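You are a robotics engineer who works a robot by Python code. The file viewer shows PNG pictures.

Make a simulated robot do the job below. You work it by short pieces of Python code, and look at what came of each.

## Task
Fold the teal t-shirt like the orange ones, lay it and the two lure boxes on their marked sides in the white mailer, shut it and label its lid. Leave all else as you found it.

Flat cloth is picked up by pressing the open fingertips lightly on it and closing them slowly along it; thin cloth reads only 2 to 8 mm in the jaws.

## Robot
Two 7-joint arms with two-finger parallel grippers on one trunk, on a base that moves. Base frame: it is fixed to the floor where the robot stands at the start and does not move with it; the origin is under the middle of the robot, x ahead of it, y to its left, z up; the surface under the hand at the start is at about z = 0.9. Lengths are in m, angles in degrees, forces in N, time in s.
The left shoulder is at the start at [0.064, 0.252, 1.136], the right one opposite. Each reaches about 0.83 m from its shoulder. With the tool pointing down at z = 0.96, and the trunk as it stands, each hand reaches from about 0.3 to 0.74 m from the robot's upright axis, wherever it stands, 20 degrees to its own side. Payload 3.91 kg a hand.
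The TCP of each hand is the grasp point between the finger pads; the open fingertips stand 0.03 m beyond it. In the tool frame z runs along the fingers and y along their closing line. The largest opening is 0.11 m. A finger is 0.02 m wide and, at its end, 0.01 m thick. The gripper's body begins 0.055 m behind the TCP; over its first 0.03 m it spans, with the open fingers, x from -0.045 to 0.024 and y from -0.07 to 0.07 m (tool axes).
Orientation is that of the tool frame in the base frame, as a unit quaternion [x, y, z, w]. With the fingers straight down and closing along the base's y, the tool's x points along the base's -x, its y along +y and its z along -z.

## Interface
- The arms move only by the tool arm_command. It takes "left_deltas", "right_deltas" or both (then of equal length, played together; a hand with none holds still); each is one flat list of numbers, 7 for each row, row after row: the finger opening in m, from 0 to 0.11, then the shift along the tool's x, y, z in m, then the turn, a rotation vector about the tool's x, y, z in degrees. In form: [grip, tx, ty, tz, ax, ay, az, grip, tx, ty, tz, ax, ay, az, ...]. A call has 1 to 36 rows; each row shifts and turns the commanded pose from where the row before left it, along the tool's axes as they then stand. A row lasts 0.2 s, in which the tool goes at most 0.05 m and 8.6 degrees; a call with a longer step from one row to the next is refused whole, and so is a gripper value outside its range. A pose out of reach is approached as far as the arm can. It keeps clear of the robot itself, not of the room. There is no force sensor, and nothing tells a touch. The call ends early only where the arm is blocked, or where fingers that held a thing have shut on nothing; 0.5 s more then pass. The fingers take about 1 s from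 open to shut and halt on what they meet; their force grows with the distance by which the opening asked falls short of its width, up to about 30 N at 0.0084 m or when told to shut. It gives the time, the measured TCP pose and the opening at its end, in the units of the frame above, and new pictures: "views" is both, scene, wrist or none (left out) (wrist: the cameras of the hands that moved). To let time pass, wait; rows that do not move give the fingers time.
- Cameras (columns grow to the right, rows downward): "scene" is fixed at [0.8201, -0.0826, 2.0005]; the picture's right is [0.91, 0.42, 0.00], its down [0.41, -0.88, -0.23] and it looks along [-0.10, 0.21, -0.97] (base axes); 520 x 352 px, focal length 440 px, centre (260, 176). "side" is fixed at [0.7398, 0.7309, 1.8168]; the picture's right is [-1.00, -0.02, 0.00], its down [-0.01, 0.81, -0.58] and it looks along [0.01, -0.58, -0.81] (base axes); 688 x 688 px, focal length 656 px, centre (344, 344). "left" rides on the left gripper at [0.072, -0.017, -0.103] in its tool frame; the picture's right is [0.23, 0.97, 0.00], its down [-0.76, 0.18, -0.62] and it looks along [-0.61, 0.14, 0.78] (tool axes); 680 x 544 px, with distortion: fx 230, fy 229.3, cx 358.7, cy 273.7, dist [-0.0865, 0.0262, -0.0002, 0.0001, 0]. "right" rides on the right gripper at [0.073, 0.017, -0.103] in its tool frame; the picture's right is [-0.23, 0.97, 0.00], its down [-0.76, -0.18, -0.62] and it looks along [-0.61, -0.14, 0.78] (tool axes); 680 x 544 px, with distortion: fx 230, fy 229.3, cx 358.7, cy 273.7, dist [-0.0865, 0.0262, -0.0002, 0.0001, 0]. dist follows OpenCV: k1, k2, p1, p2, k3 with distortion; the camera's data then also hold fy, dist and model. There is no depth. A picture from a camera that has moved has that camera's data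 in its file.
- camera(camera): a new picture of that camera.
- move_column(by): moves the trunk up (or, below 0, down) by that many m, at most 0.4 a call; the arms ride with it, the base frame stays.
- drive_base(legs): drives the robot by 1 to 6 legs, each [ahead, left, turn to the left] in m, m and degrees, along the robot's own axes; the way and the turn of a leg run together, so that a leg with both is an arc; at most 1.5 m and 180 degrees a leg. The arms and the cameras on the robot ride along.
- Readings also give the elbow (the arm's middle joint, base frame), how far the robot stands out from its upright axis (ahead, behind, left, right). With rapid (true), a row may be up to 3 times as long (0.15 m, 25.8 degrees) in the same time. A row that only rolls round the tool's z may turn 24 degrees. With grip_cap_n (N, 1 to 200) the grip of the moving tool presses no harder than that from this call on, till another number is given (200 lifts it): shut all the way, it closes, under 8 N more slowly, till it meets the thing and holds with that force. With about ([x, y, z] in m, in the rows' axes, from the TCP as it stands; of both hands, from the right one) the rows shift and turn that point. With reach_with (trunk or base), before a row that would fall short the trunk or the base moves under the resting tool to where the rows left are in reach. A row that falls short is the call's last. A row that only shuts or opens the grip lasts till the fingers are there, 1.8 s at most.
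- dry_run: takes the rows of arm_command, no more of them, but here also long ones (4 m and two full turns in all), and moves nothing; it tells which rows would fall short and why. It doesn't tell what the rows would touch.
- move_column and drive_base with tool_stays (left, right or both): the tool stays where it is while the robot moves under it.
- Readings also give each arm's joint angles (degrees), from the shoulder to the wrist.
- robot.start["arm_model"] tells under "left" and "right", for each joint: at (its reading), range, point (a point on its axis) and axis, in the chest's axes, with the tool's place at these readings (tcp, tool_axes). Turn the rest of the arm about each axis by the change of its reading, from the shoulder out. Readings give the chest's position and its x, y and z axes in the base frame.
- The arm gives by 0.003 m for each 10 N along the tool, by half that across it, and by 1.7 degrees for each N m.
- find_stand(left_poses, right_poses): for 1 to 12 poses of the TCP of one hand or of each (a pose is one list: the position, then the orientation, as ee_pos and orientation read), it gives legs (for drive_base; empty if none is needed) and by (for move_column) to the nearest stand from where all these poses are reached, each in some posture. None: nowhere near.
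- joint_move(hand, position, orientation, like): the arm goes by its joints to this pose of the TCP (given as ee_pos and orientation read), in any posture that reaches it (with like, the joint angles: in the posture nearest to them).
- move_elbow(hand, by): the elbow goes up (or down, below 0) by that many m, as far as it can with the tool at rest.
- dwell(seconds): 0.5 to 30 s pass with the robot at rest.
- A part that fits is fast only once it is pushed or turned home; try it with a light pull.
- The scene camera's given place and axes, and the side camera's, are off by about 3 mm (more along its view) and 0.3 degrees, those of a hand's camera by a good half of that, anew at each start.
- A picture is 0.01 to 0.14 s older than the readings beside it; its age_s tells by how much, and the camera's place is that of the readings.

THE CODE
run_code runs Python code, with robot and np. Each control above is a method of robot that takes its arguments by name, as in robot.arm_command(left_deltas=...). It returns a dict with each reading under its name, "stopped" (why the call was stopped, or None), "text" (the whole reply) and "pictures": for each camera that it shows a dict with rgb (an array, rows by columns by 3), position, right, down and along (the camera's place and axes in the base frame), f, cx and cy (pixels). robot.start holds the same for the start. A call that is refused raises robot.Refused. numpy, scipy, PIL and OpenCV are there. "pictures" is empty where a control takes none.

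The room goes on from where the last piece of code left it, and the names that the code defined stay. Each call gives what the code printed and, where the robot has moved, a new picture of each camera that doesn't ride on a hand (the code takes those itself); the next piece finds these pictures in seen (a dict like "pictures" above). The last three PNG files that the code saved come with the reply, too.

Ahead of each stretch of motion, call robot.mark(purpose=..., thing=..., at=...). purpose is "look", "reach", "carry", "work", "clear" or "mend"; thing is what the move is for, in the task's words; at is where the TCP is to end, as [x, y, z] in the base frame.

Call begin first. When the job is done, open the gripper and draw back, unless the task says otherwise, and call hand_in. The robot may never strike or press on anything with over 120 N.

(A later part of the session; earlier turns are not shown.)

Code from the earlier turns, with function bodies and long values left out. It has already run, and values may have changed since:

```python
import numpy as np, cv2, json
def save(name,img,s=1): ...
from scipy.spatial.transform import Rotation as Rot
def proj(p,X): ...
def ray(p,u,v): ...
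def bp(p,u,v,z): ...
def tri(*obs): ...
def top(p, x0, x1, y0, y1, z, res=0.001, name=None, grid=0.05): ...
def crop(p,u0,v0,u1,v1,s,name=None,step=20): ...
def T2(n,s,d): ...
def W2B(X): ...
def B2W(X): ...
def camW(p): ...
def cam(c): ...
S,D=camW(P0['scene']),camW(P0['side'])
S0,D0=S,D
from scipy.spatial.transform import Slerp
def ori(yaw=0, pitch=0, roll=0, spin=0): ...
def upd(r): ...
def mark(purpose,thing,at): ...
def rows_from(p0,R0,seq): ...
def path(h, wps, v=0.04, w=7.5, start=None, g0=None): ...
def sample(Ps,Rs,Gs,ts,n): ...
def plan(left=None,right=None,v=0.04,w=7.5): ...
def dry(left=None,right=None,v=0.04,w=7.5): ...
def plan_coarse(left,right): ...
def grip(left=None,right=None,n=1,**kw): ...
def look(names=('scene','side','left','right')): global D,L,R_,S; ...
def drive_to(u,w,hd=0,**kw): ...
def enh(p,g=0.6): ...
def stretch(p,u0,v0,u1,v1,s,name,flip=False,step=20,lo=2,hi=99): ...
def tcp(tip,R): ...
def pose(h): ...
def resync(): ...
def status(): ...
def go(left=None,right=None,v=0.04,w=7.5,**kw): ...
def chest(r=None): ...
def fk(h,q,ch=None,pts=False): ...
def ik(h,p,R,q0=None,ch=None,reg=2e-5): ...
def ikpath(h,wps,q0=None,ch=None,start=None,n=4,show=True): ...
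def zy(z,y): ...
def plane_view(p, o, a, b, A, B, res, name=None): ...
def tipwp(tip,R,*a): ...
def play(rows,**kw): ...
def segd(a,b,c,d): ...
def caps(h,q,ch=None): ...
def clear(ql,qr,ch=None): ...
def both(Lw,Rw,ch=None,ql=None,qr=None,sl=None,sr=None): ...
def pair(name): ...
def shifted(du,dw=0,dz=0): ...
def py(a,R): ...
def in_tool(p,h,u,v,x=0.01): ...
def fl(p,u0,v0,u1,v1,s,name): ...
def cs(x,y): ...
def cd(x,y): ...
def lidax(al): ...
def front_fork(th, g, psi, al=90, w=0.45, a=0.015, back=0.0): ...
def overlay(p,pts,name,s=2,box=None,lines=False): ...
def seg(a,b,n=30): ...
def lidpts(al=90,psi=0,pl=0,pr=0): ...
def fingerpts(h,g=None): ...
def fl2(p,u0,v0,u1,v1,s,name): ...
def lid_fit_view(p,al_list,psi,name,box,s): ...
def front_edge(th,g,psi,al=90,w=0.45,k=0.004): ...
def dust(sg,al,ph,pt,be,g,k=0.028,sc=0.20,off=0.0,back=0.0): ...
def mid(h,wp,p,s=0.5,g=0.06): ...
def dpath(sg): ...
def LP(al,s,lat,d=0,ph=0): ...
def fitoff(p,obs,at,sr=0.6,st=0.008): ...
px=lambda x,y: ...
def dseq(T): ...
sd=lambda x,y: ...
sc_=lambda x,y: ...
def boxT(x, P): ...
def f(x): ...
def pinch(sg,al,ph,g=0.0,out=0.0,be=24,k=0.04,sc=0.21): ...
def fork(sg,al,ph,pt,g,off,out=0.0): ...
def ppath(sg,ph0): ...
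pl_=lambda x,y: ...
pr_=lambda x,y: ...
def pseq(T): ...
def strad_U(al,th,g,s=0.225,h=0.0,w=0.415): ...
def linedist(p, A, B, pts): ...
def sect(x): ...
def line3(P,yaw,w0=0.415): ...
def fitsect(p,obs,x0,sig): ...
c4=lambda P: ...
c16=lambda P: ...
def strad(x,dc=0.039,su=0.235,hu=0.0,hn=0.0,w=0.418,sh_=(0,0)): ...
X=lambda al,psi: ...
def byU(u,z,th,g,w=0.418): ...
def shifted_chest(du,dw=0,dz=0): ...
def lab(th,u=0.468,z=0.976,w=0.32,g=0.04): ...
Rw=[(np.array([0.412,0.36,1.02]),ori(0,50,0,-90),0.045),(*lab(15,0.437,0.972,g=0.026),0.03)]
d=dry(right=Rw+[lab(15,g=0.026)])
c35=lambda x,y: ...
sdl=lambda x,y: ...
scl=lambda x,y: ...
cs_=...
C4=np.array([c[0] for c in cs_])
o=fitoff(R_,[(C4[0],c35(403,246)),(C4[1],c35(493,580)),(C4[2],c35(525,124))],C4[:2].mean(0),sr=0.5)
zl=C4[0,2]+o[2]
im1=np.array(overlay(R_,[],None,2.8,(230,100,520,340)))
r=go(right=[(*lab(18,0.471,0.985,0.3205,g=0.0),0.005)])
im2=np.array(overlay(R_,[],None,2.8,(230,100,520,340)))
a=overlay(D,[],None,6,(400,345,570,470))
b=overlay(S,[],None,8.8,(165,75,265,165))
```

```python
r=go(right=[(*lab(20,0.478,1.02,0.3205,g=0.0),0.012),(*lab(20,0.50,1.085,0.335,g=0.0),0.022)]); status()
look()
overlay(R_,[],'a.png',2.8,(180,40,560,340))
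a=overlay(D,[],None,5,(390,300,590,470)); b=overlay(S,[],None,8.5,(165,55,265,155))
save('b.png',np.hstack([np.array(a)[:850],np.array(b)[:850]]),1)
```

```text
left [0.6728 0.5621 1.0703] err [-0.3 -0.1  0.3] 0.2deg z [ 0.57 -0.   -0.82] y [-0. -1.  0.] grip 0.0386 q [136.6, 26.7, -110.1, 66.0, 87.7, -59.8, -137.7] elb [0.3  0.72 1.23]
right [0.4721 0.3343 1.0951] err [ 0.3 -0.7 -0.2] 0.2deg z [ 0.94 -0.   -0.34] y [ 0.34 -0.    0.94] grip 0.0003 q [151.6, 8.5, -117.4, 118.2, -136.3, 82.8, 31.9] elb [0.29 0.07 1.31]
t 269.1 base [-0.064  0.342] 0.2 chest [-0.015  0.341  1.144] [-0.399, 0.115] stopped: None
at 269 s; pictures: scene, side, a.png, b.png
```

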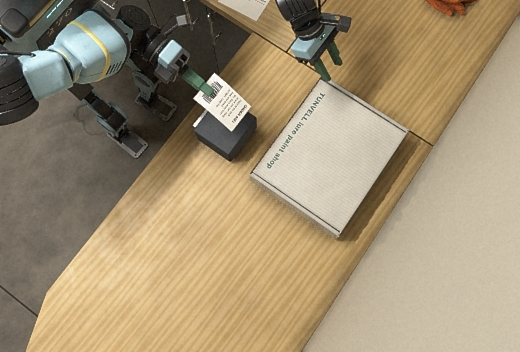

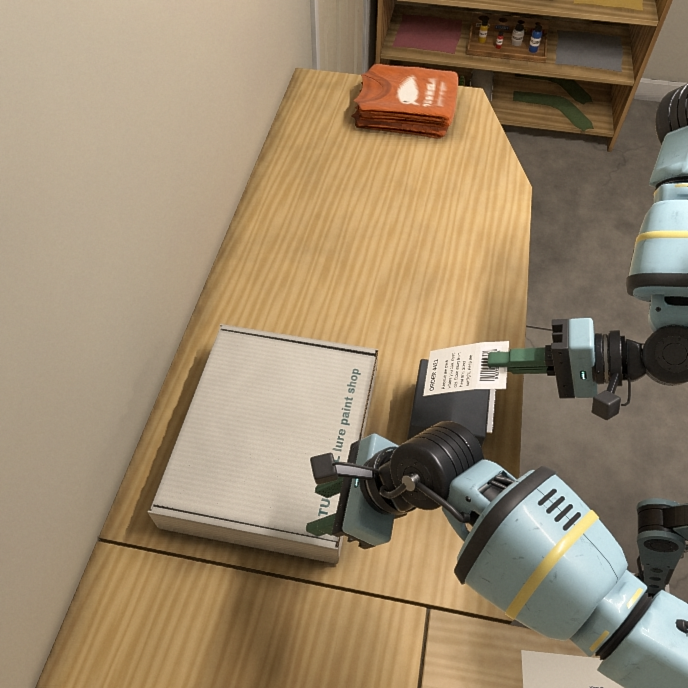

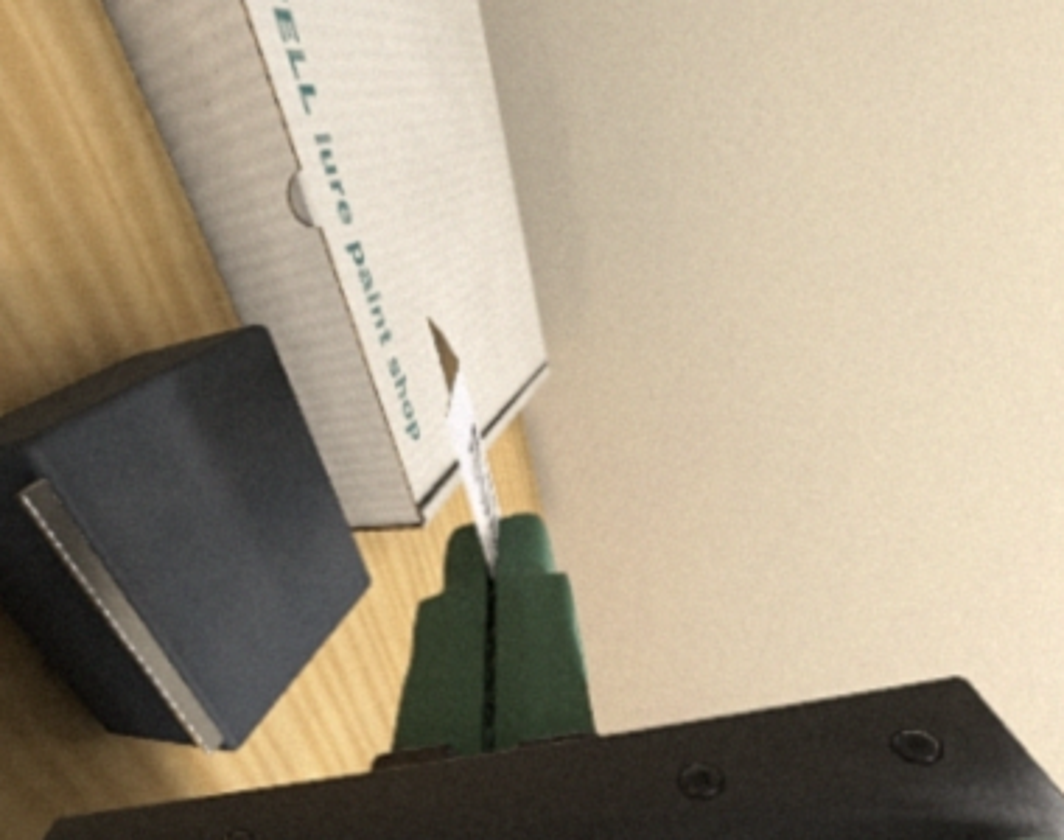

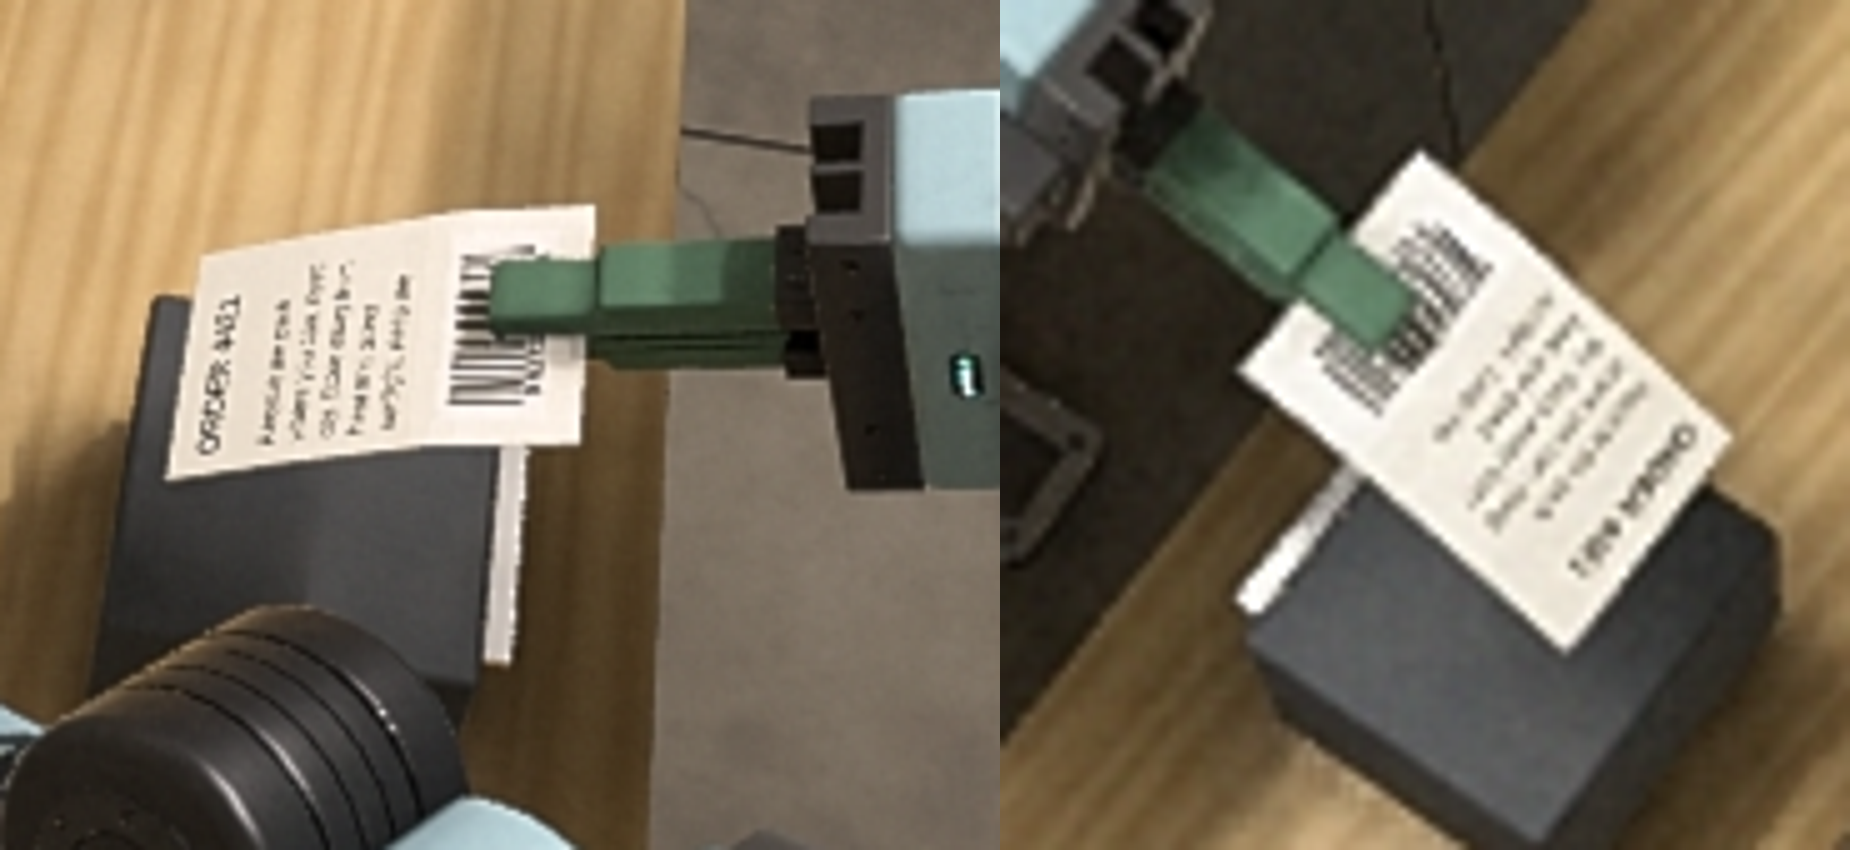

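```python
a_=lambda x,y:(390+x/5-0.5,300+y/5-0.5); b_=lambda x,y:(165+(x-1000)/8.5-0.5,55+y/8.5-0.5)
for a,b in [((165,481),(1732,438)),((202,255),(1565,652)),((581,444),(1420,150)),((595,205),(1239,371))]: print(tri((D,*a_(*a)),(S,*b_(*b))))
print(np.array(fingerpts('right')[0])[2].round(4))
lc=[tri((D,*a),(S,*b))[0] for a,b in [((149.5,511.5),(408,131.5)),((220,325),(338.5,237)),((378,350.5),(251,173.5))]]; print(lc)
r=drive_to(0.155,0.342,0); resync(); status()
Rp_=ori(-80,33,0,0)
Rw=[(*lab(24,0.76,1.05,0.385,g=0.0),0.025),(*lab(25,0.787,1.03,0.417,g=0.0),0.02)]
Lw=[(np.array([0.86,0.57,1.07]),Slerp([0,1],Rot.from_matrix([pose('left')[1],ori(-90,33,0,0)]))(0.55).as_matrix(),0.03),(np.array([0.83,0.53,1.045]),ori(-90,33,0,0),0.03)]
Lw2=[tipwp([0.828,0.415,0.99],ori(-90,33,0,0),0.03),tipwp([0.828,0.415,0.967],ori(-90,33,0,0),0.03)]
Rw2=[lab(32,0.777,0.995,0.417,g=0),lab(38,0.773,0.971,0.417,g=0)]
both(Lw+Lw2,Rw+Rw2); d=dry(Lw+Lw2,Rw+Rw2)
```

```text
(array([0.5821, 0.3705, 1.0428]), [1.3, 0.8])
(array([0.5808, 0.2941, 1.0441]), [1.2, 0.7])
(array([0.4805, 0.3724, 1.0959]), [0.5, 0.3])
(array([0.4798, 0.2952, 1.0966]), [1.0, 0.6])
[0.5003 0.3342 1.0847]
[array([0.9231, 0.5695, 0.954 ]), array([0.9214, 0.2473, 0.9589]), array([0.6614, 0.2533, 0.9645])]
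left [0.8911 0.5581 1.0707] err [0. 0. 0.] 0.0deg z [ 0.57 -0.01 -0.82] y [-0.01 -1.    0.  ] grip 0.0386 q [136.6, 26.7, -110.1, 66.0, 87.7, -59.8, -137.7] elb [0.52 0.72 1.23]
right [0.6894 0.3319 1.0951] err [0. 0. 0.] 0.0deg z [ 0.94 -0.01 -0.34] y [ 0.34 -0.01  0.94] grip 0.0003 q [151.6, 8.5, -117.5, 118.3, -136.4, 82.9, 32.0] elb [0.5  0.07 1.31]
t 271.3 base [0.157 0.339] -0.2 chest [0.202 0.341 1.144] [-0.398, 0.116] stopped: None
left [0.86 0.57 1.07] [ 134.   20. -107.   41.  116.  -82. -112.] err 0.000 0.0 elb [0.53 0.68 1.22]
right [0.733 0.385 1.062] [ 145.    0. -118.  102. -134.   76.   27.] err 0.000 0.0 elb [0.52 0.11 1.28]
   clearance 0.148
left [0.83  0.53  1.045] [ 129.   25. -105.   45.  136.  -81.  -73.] err 0.000 0.0 elb [0.53 0.71 1.19]
right [0.76  0.417 1.043] [ 141.   -5. -118.   91. -133.   72.   24.] err 0.000 0.0 elb [0.53 0.15 1.26]
   clearance 0.074
left [0.828 0.431 1.015] [ 126.   17. -105.   47.  135.  -72.  -66.] err 0.000 0.0 elb [0.55 0.66 1.18]
right [0.752 0.417 1.011] [ 139.   -5. -119.   90. -128.   70.   22.] err 0.000 0.0 elb [0.53 0.15 1.25]
   clearance 0.005
left [0.828 0.431 0.992] [ 124.   17. -105.   48.  134.  -70.  -67.] err 0.000 0.0 elb [0.55 0.66 1.17]
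right [0.749 0.417 0.989] [ 138.   -5. -119.   88. -123.   67.   18.] err 0.000 0.0 elb [0.53 0.15 1.24]
   clearance 0.002
19 rows: every row is in reach
at 271 s; pictures: scene, side
```

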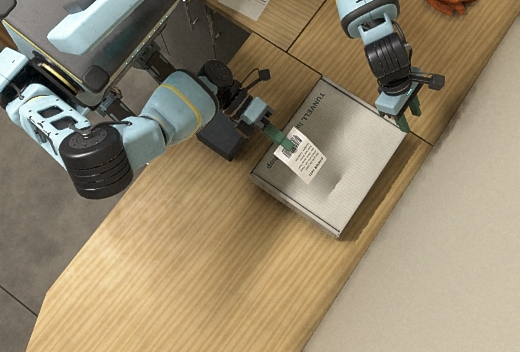

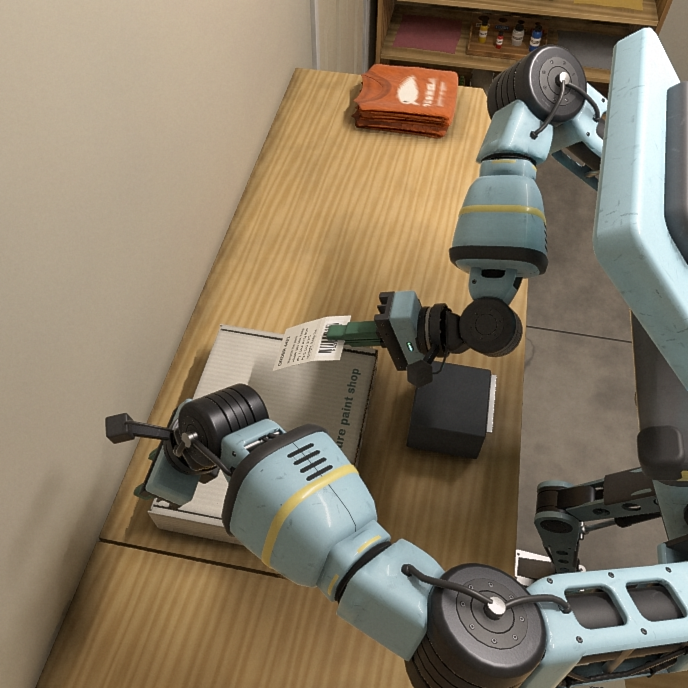

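```python
Rp_=ori(-90,33,0,0)
Rw=[(*lab(24,0.765,1.048,0.388,g=0.0),0.025),(*lab(25,0.7865,1.018,0.412,g=0.0),0.018),(*lab(32,0.7765,0.994,0.412,g=0),0.012),(*lab(38,0.773,0.9715,0.412,g=0),0.01)]
Lw=[(np.array([0.87,0.565,1.07]),Slerp([0,1],Rot.from_matrix([pose('left')[1],Rp_]))(0.5).as_matrix(),0.03),(np.array([0.855,0.535,1.05]),Slerp([0,1],Rot.from_matrix([pose('left')[1],Rp_]))(0.85).as_matrix(),0.014),tipwp([0.85,0.455,1.005],Rp_,0.012),tipwp([0.848,0.416,0.99],Rp_,0.012)]
both(Lw,Rw); d=dry(Lw,Rw)
if 'every row' in d['text']:
    mark('carry','label',Rw[-1][0])
    r=go(Lw,Rw); status()
    look()
    overlay(R_,[],'a.png',2.8,(180,40,560,340))
    a=overlay(D,[],None,4,(150,300,420,520)); b=overlay(S,[],None,5.5,(245,75,415,240))
    save('b.png',np.hstack([np.array(a)[:880],np.array(b)[:880]]),1)
    save('c.png',L['rgb'][:340][::-1,::-1],2)
```

```text
left [0.87  0.565 1.07 ] [ 133.   18. -107.   38.  114.  -82. -116.] err 0.000 0.0 elb [0.54 0.67 1.22]
right [0.738 0.388 1.06 ] [ 145.   -0. -118.  100. -134.   75.   26.] err 0.000 0.0 elb [0.52 0.12 1.28]
   clearance 0.136
left [0.855 0.535 1.05 ] [ 128.   15. -105.   27.  130.  -88.  -92.] err 0.000 0.0 elb [0.55 0.65 1.19]
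right [0.759 0.412 1.031] [ 140.   -5. -120.   91. -135.   72.   25.] err 0.000 0.0 elb [0.53 0.14 1.25]
   clearance 0.104
left [0.85  0.471 1.03 ] [ 126.   14. -104.   32.  136.  -81.  -74.] err 0.000 0.0 elb [0.55 0.64 1.18]
right [0.751 0.412 1.01 ] [ 139.   -5. -119.   91. -129.   70.   22.] err 0.000 0.0 elb [0.53 0.14 1.25]
   clearance 0.052
left [0.848 0.432 1.015] [ 124.   10. -104.   33.  136.  -78.  -72.] err 0.000 0.0 elb [0.55 0.62 1.17]
right [0.749 0.412 0.99 ] [ 138.   -5. -119.   89. -123.   67.   18.] err 0.000 0.0 elb [0.53 0.14 1.24]
   clearance 0.016
17 rows: every row is in reach
left [0.8489 0.4326 1.0155] err [0.9 0.2 0.3] 0.3deg z [ 0.   -0.54 -0.84] y [1. 0. 0.] grip 0.013 q [121.5, 10.7, -92.7, 33.0, 124.4, -80.2, -69.3] elb [0.55 0.62 1.16]
right [0.7496 0.4128 0.99  ] err [0.2 0.8 0. ] 0.3deg z [ 0.79  0.   -0.61] y [0.61 0.   0.79] grip 0.0003 q [136.3, -3.8, -116.7, 88.9, -125.0, 69.0, 17.2] elb [0.54 0.14 1.23]
t 275.3 base [0.158 0.339] -0.2 chest [0.203 0.341 1.144] [-0.398, 0.116] stopped: None
at 275 s; pictures: scene, side, a.png, c.png
```

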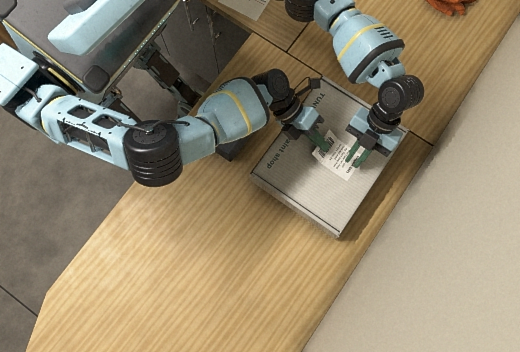

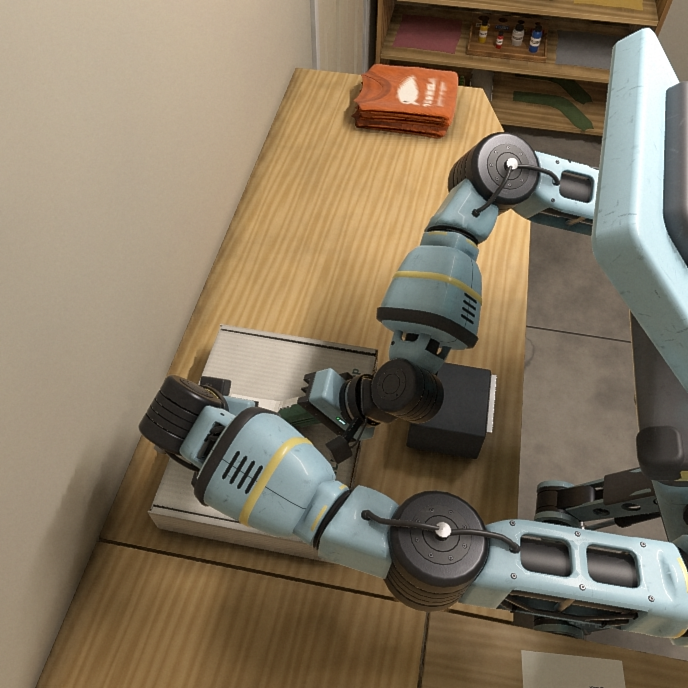

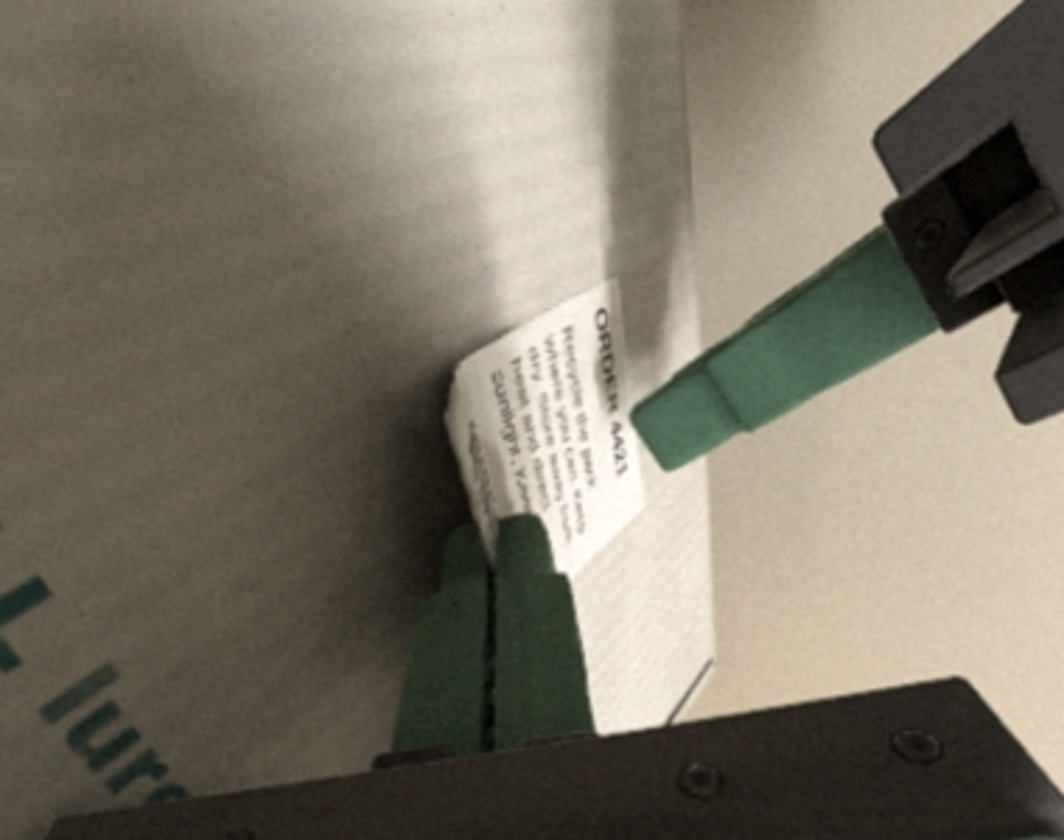

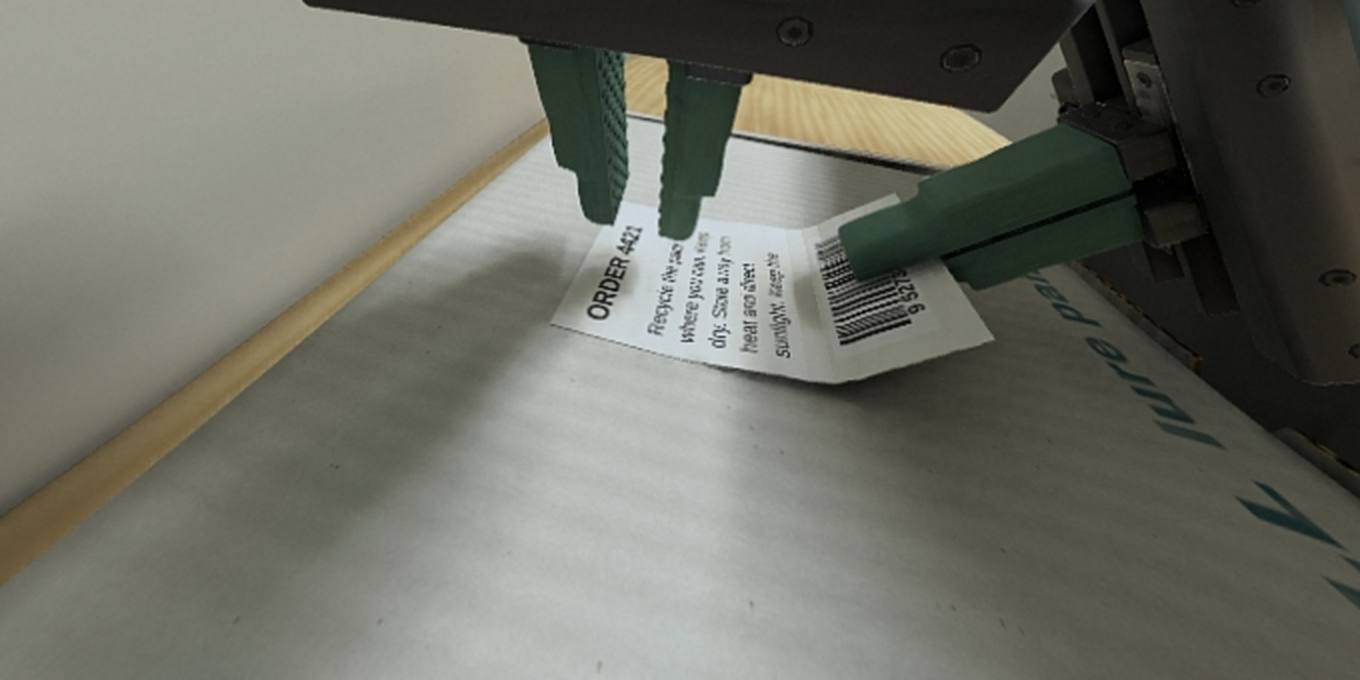

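```python
fl_=lambda x,y:(679-x/2+0.25,339-y/2+0.25)
for z in (0.962,0.966,0.970,0.974):
    A=bp(L,*fl_(552,324),z);B=bp(L,*fl_(622,203),z);Cc=bp(L,*fl_(828,383),z); print(z,A.round(4),B.round(4),np.linalg.norm(A-B).round(4),np.linalg.norm(A-Cc).round(4))
mark('work','label',tcp([0.847,0.413,0.970],Rp_))
r=go(left=[tipwp([0.847,0.413,0.976],Rp_,0.013,0.008),tipwp([0.847,0.413,0.9705],Rp_,0.013,0.003)]); status()
look(['left']); save('c.png',L['rgb'][:340][::-1,::-1],2)
```

```text
0.962 [0.8673 0.4472 0.962 ] [0.8655 0.3649 0.962 ] 0.0822 0.0811
0.966 [0.8659 0.4512 0.966 ] [0.8642 0.3722 0.966 ] 0.079 0.0779
0.97 [0.8645 0.4553 0.97  ] [0.8629 0.3795 0.97  ] 0.0758 0.0747
0.974 [0.8631 0.4593 0.974 ] [0.8616 0.3869 0.974 ] 0.0725 0.0715
left [0.8479 0.4291 0.9992] err [ 0.9 -0.3  3.5] 0.3deg z [ 0.01 -0.55 -0.84] y [1.   0.   0.01] grip 0.0128 q [120.5, 11.2, -95.3, 34.5, 126.4, -77.5, -69.8] elb [0.55 0.63 1.15]
right [0.7491 0.4118 0.9904] err [-0.3 -0.2  0.4] 0.3deg z [ 0.79  0.   -0.61] y [ 0.61 -0.    0.79] grip 0.0003 q [136.1, -3.7, -116.9, 89.0, -125.3, 68.8, 17.4] elb [0.54 0.14 1.23]
t 276.4 base [0.158 0.339] -0.2 chest [0.202 0.341 1.144] [-0.398, 0.116] stopped: None
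at 276 s; pictures: scene, side, c.png
```

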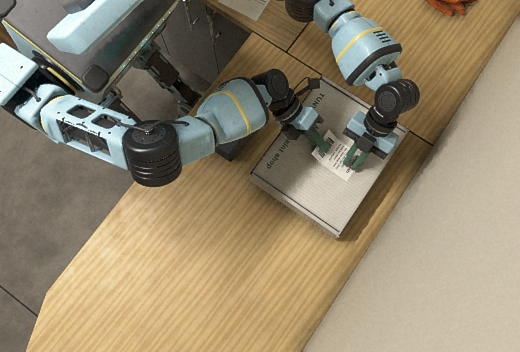

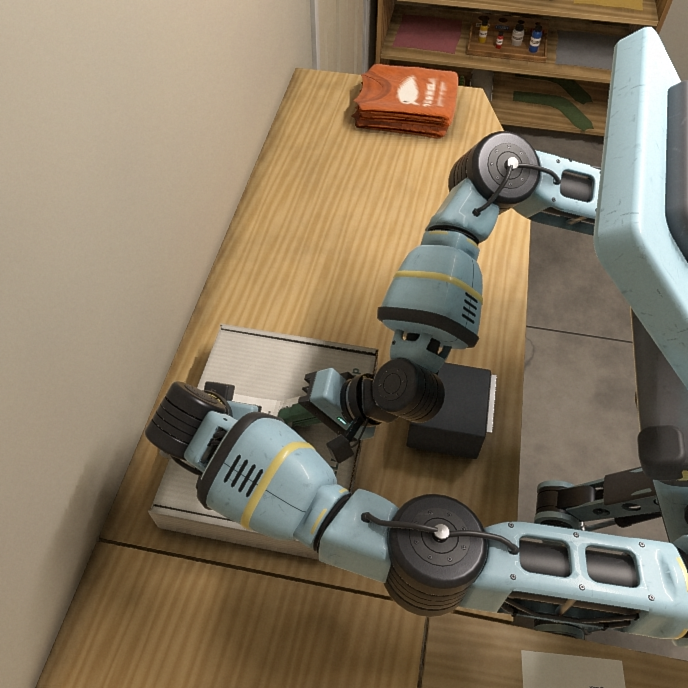

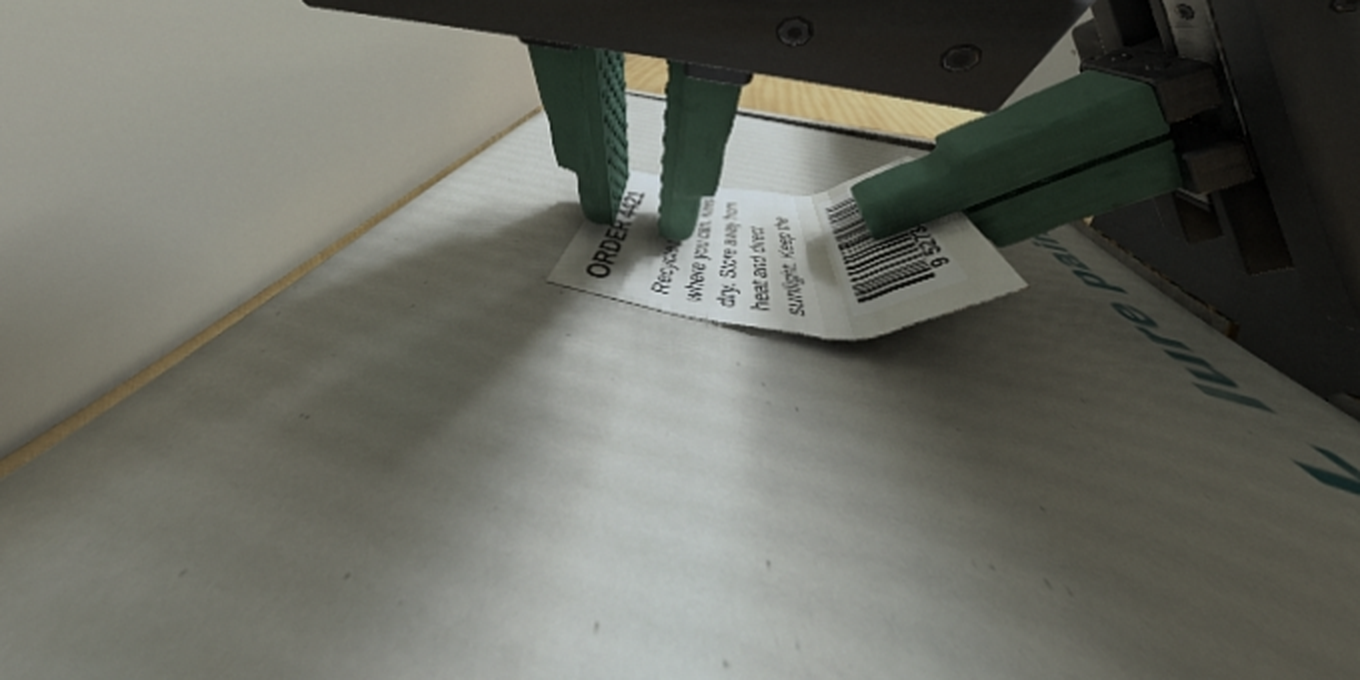

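```python
mark('clear','label',[0.62,0.27,1.09])
p,R=pose('right'); y=R[:,1]*np.sign(R[2,1])
r=go(right=[(p+0.007*y,R,0.014,0.0025),(p+0.007*y-0.03*R[:,2],R,0.016,0.012),(p+0.007*y-0.08*R[:,2]+[0,-0.02,0],R,0.03,0.03),(np.array([0.62,0.27,1.09]),ori(0,35,0,-90),0.05,0.04)]); status()
look()
save('c.png',L['rgb'][:340][::-1,::-1],2)
b=overlay(S,[],'b.png',5.5,(245,75,415,240))
```

```text
left [0.8477 0.429  0.9992] err [ 0.7 -0.3  3.5] 0.5deg z [ 0.01 -0.54 -0.84] y [1.   0.01 0.01] grip 0.013 q [120.6, 11.3, -95.2, 34.8, 126.3, -77.4, -69.6] elb [0.55 0.63 1.15]
right [0.619  0.2706 1.0907] err [-1.   0.6  0.7] 0.2deg z [ 0.57  0.   -0.82] y [0.82 0.   0.57] grip 0.0502 q [152.6, 25.7, -104.9, 122.7, -97.6, 77.1, 7.5] elb [ 0.48 -0.03  1.31]
t 279.1 base [0.158 0.339] -0.2 chest [0.202 0.341 1.144] [-0.398, 0.116] stopped: None
at 279 s; pictures: scene, side, c.png, b.png
```

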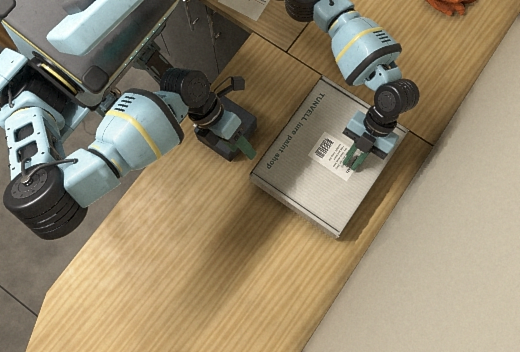

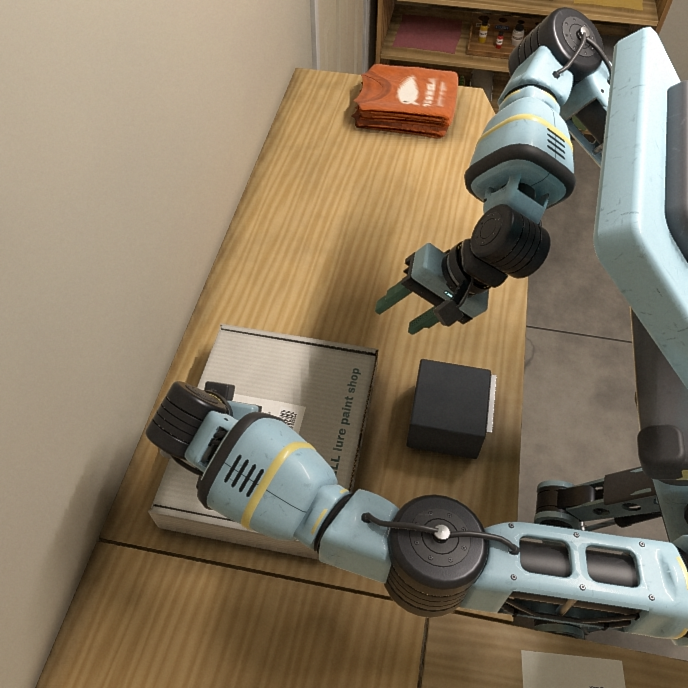

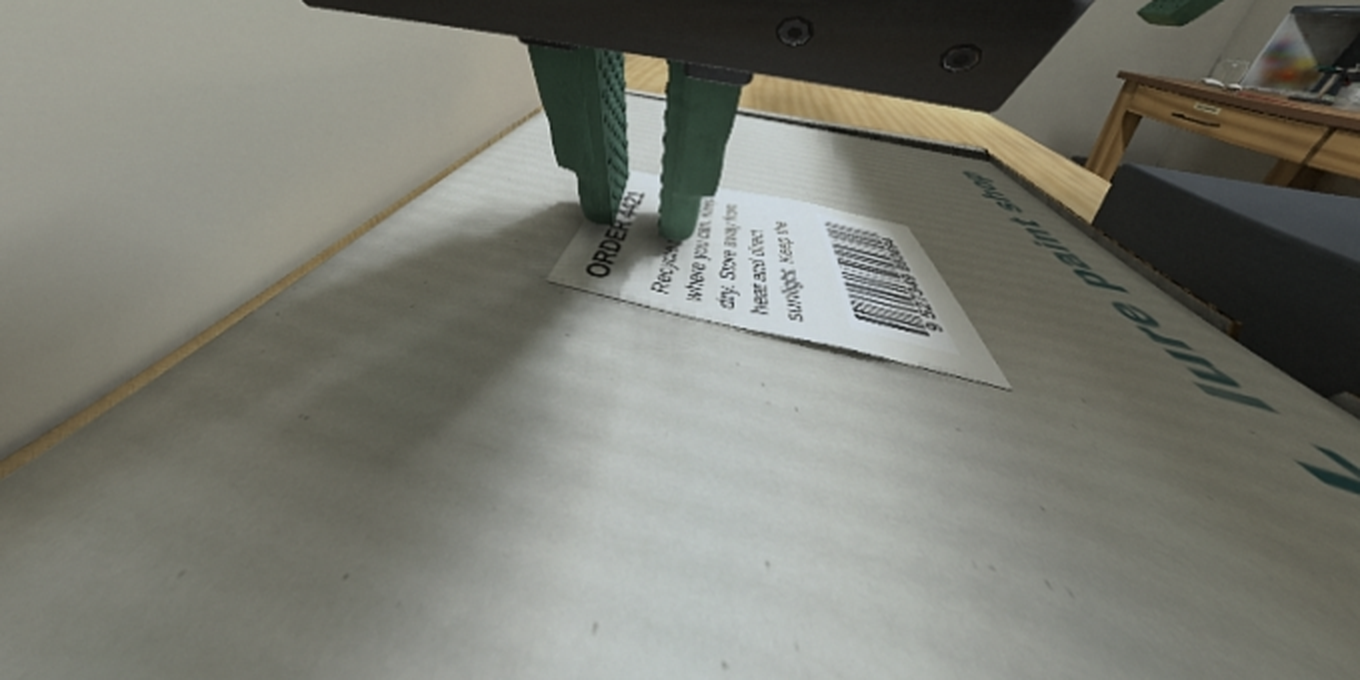

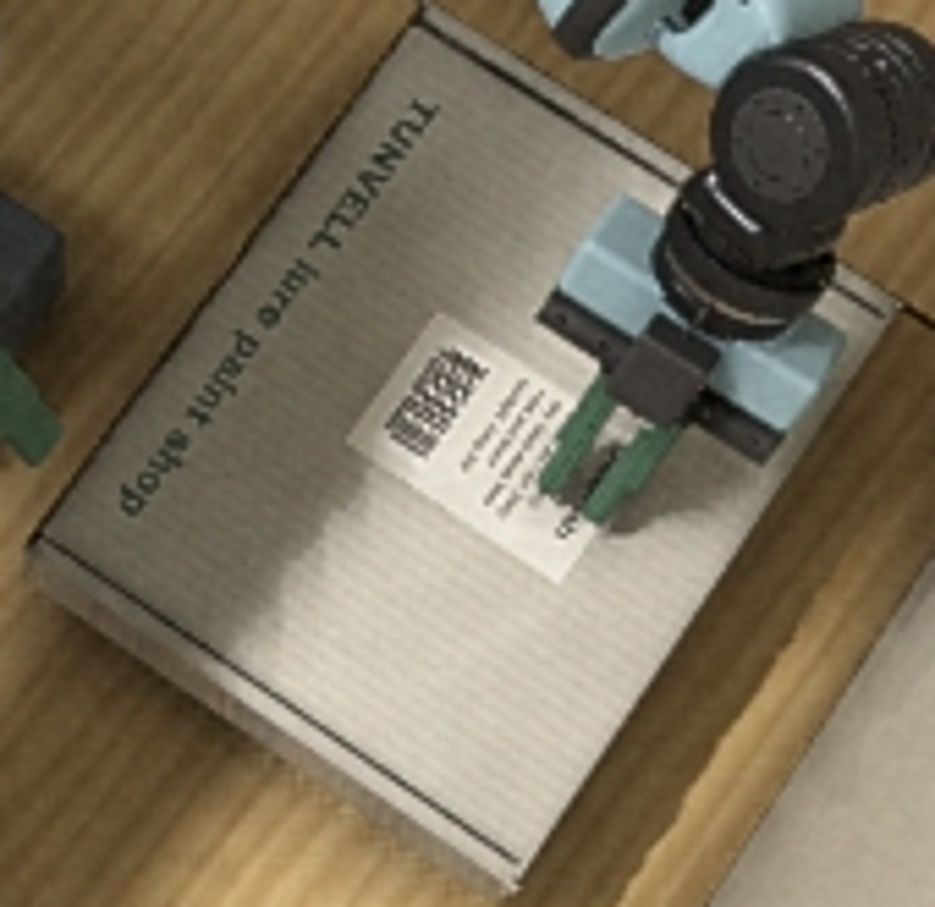

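```python
mark('work','label',tcp([0.769,0.413,0.969],Rp_))
def dab(u0,u1,z): return [tipwp([u0-0.002,0.413,0.984],Rp_,0.013,0.01),tipwp([u1+0.004,0.413,0.986],Rp_,0.013,0.02),tipwp([u1,0.413,0.977],Rp_,0.013,0.008),tipwp([u1,0.413,z],Rp_,0.013,0.004)]
r=go(left=dab(0.847,0.8065,0.970)); status()
look(['left']); im1=L['rgb'][60:260,150:480][::-1,::-1]
r=go(left=dab(0.8065,0.768,0.9695)); status()
look(['left']); im2=L['rgb'][60:260,200:530][::-1,::-1]
save('c.png',np.vstack([im1,im2]),3)
```

```text
left [0.8077 0.4289 0.9993] err [ 1.2 -0.5  4.1] 0.3deg z [ 0.   -0.55 -0.84] y [ 1.   -0.    0.01] grip 0.013 q [122.2, 21.7, -96.7, 57.6, 124.8, -70.1, -59.8] elb [0.54 0.69 1.16]
right [0.6196 0.27   1.0905] err [-0.4 -0.   0.5] 0.1deg z [ 0.57  0.   -0.82] y [0.82 0.   0.57] grip 0.0502 q [152.4, 25.7, -105.1, 122.6, -97.6, 77.1, 7.5] elb [ 0.48 -0.03  1.31]
t 280.7 base [0.158 0.339] -0.2 chest [0.202 0.341 1.145] [-0.398, 0.116] stopped: None
left [0.7689 0.4289 0.9989] err [ 0.9 -0.4  4.2] 0.4deg z [ 0.   -0.55 -0.84] y [ 1.   -0.    0.01] grip 0.0128 q [124.4, 28.4, -98.6, 72.9, 123.2, -65.0, -52.5] elb [0.53 0.72 1.17]
right [0.6199 0.2701 1.0902] err [-0.1  0.1  0.2] 0.1deg z [ 0.57  0.   -0.82] y [0.82 0.   0.57] grip 0.0502 q [152.6, 25.7, -105.0, 122.5, -97.5, 77.2, 7.4] elb [ 0.48 -0.03  1.31]
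t 282.5 base [0.158 0.339] -0.2 chest [0.202 0.341 1.143] [-0.398, 0.116] stopped: None
at 283 s; pictures: scene, side, c.png
```

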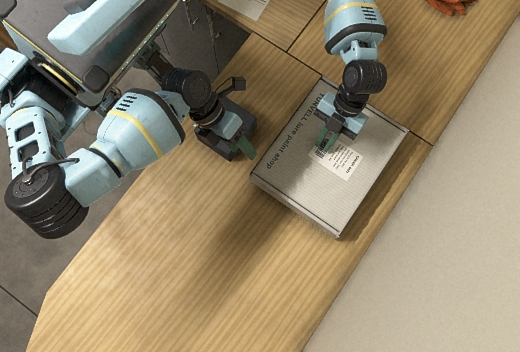

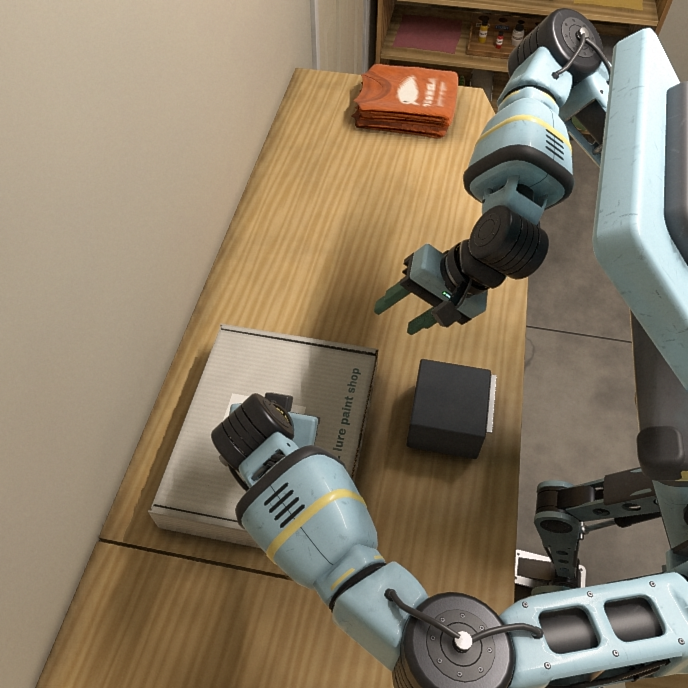

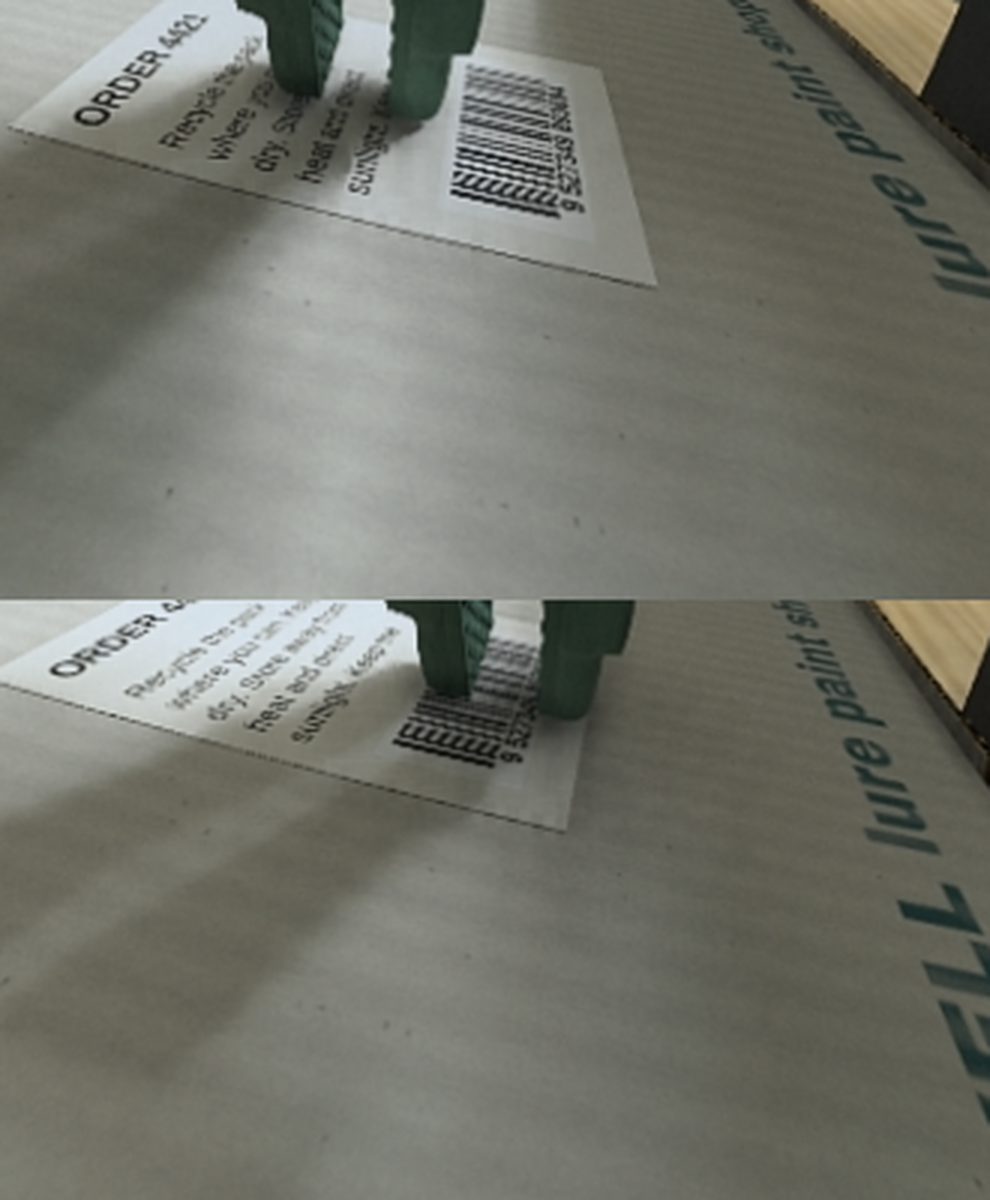

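```python
mark('clear','mailer',[0.60,0.60,1.10])
Lw=[tipwp([0.766,0.42,1.0],Rp_,0.02,0.02),(np.array([0.68,0.53,1.085]),ori(-75,25,0,0),0.05),(np.array([0.60,0.60,1.10]),ori(-60,15,0,0),0.06)]
d=dry(left=Lw)
if 'every row' in d['text']:
    r=go(left=Lw); r=upd(robot.dwell(seconds=2.0)); status()
look()
save('a.png',np.hstack([D0['rgb'],D['rgb']]),1.2)
save('b.png',np.hstack([S0['rgb'],S['rgb']]),1.6)
crop(D,130,300,420,580,3.4,'c.png',0)
```

```text
8 rows: every row is in reach
left [0.6008 0.5993 1.0994] err [ 0.8 -0.7 -0.6] 0.2deg z [ 0.13 -0.23 -0.97] y [ 0.87  0.5  -0.  ] grip 0.0598 q [150.4, 62.1, -103.1, 116.8, 112.7, -82.8, -5.5] elb [0.38 0.87 1.23]
right [0.6205 0.2701 1.0899] err [ 0.5  0.1 -0.1] 0.1deg z [ 0.57  0.   -0.82] y [0.82 0.   0.57] grip 0.0502 q [152.5, 25.7, -105.1, 122.6, -97.6, 77.1, 7.4] elb [ 0.48 -0.03  1.31]
t 286.6 base [0.158 0.339] -0.2 chest [0.203 0.341 1.144] [-0.398, 0.116] stopped: None
at 287 s; pictures: scene, side, a.png, b.png, c.png
```

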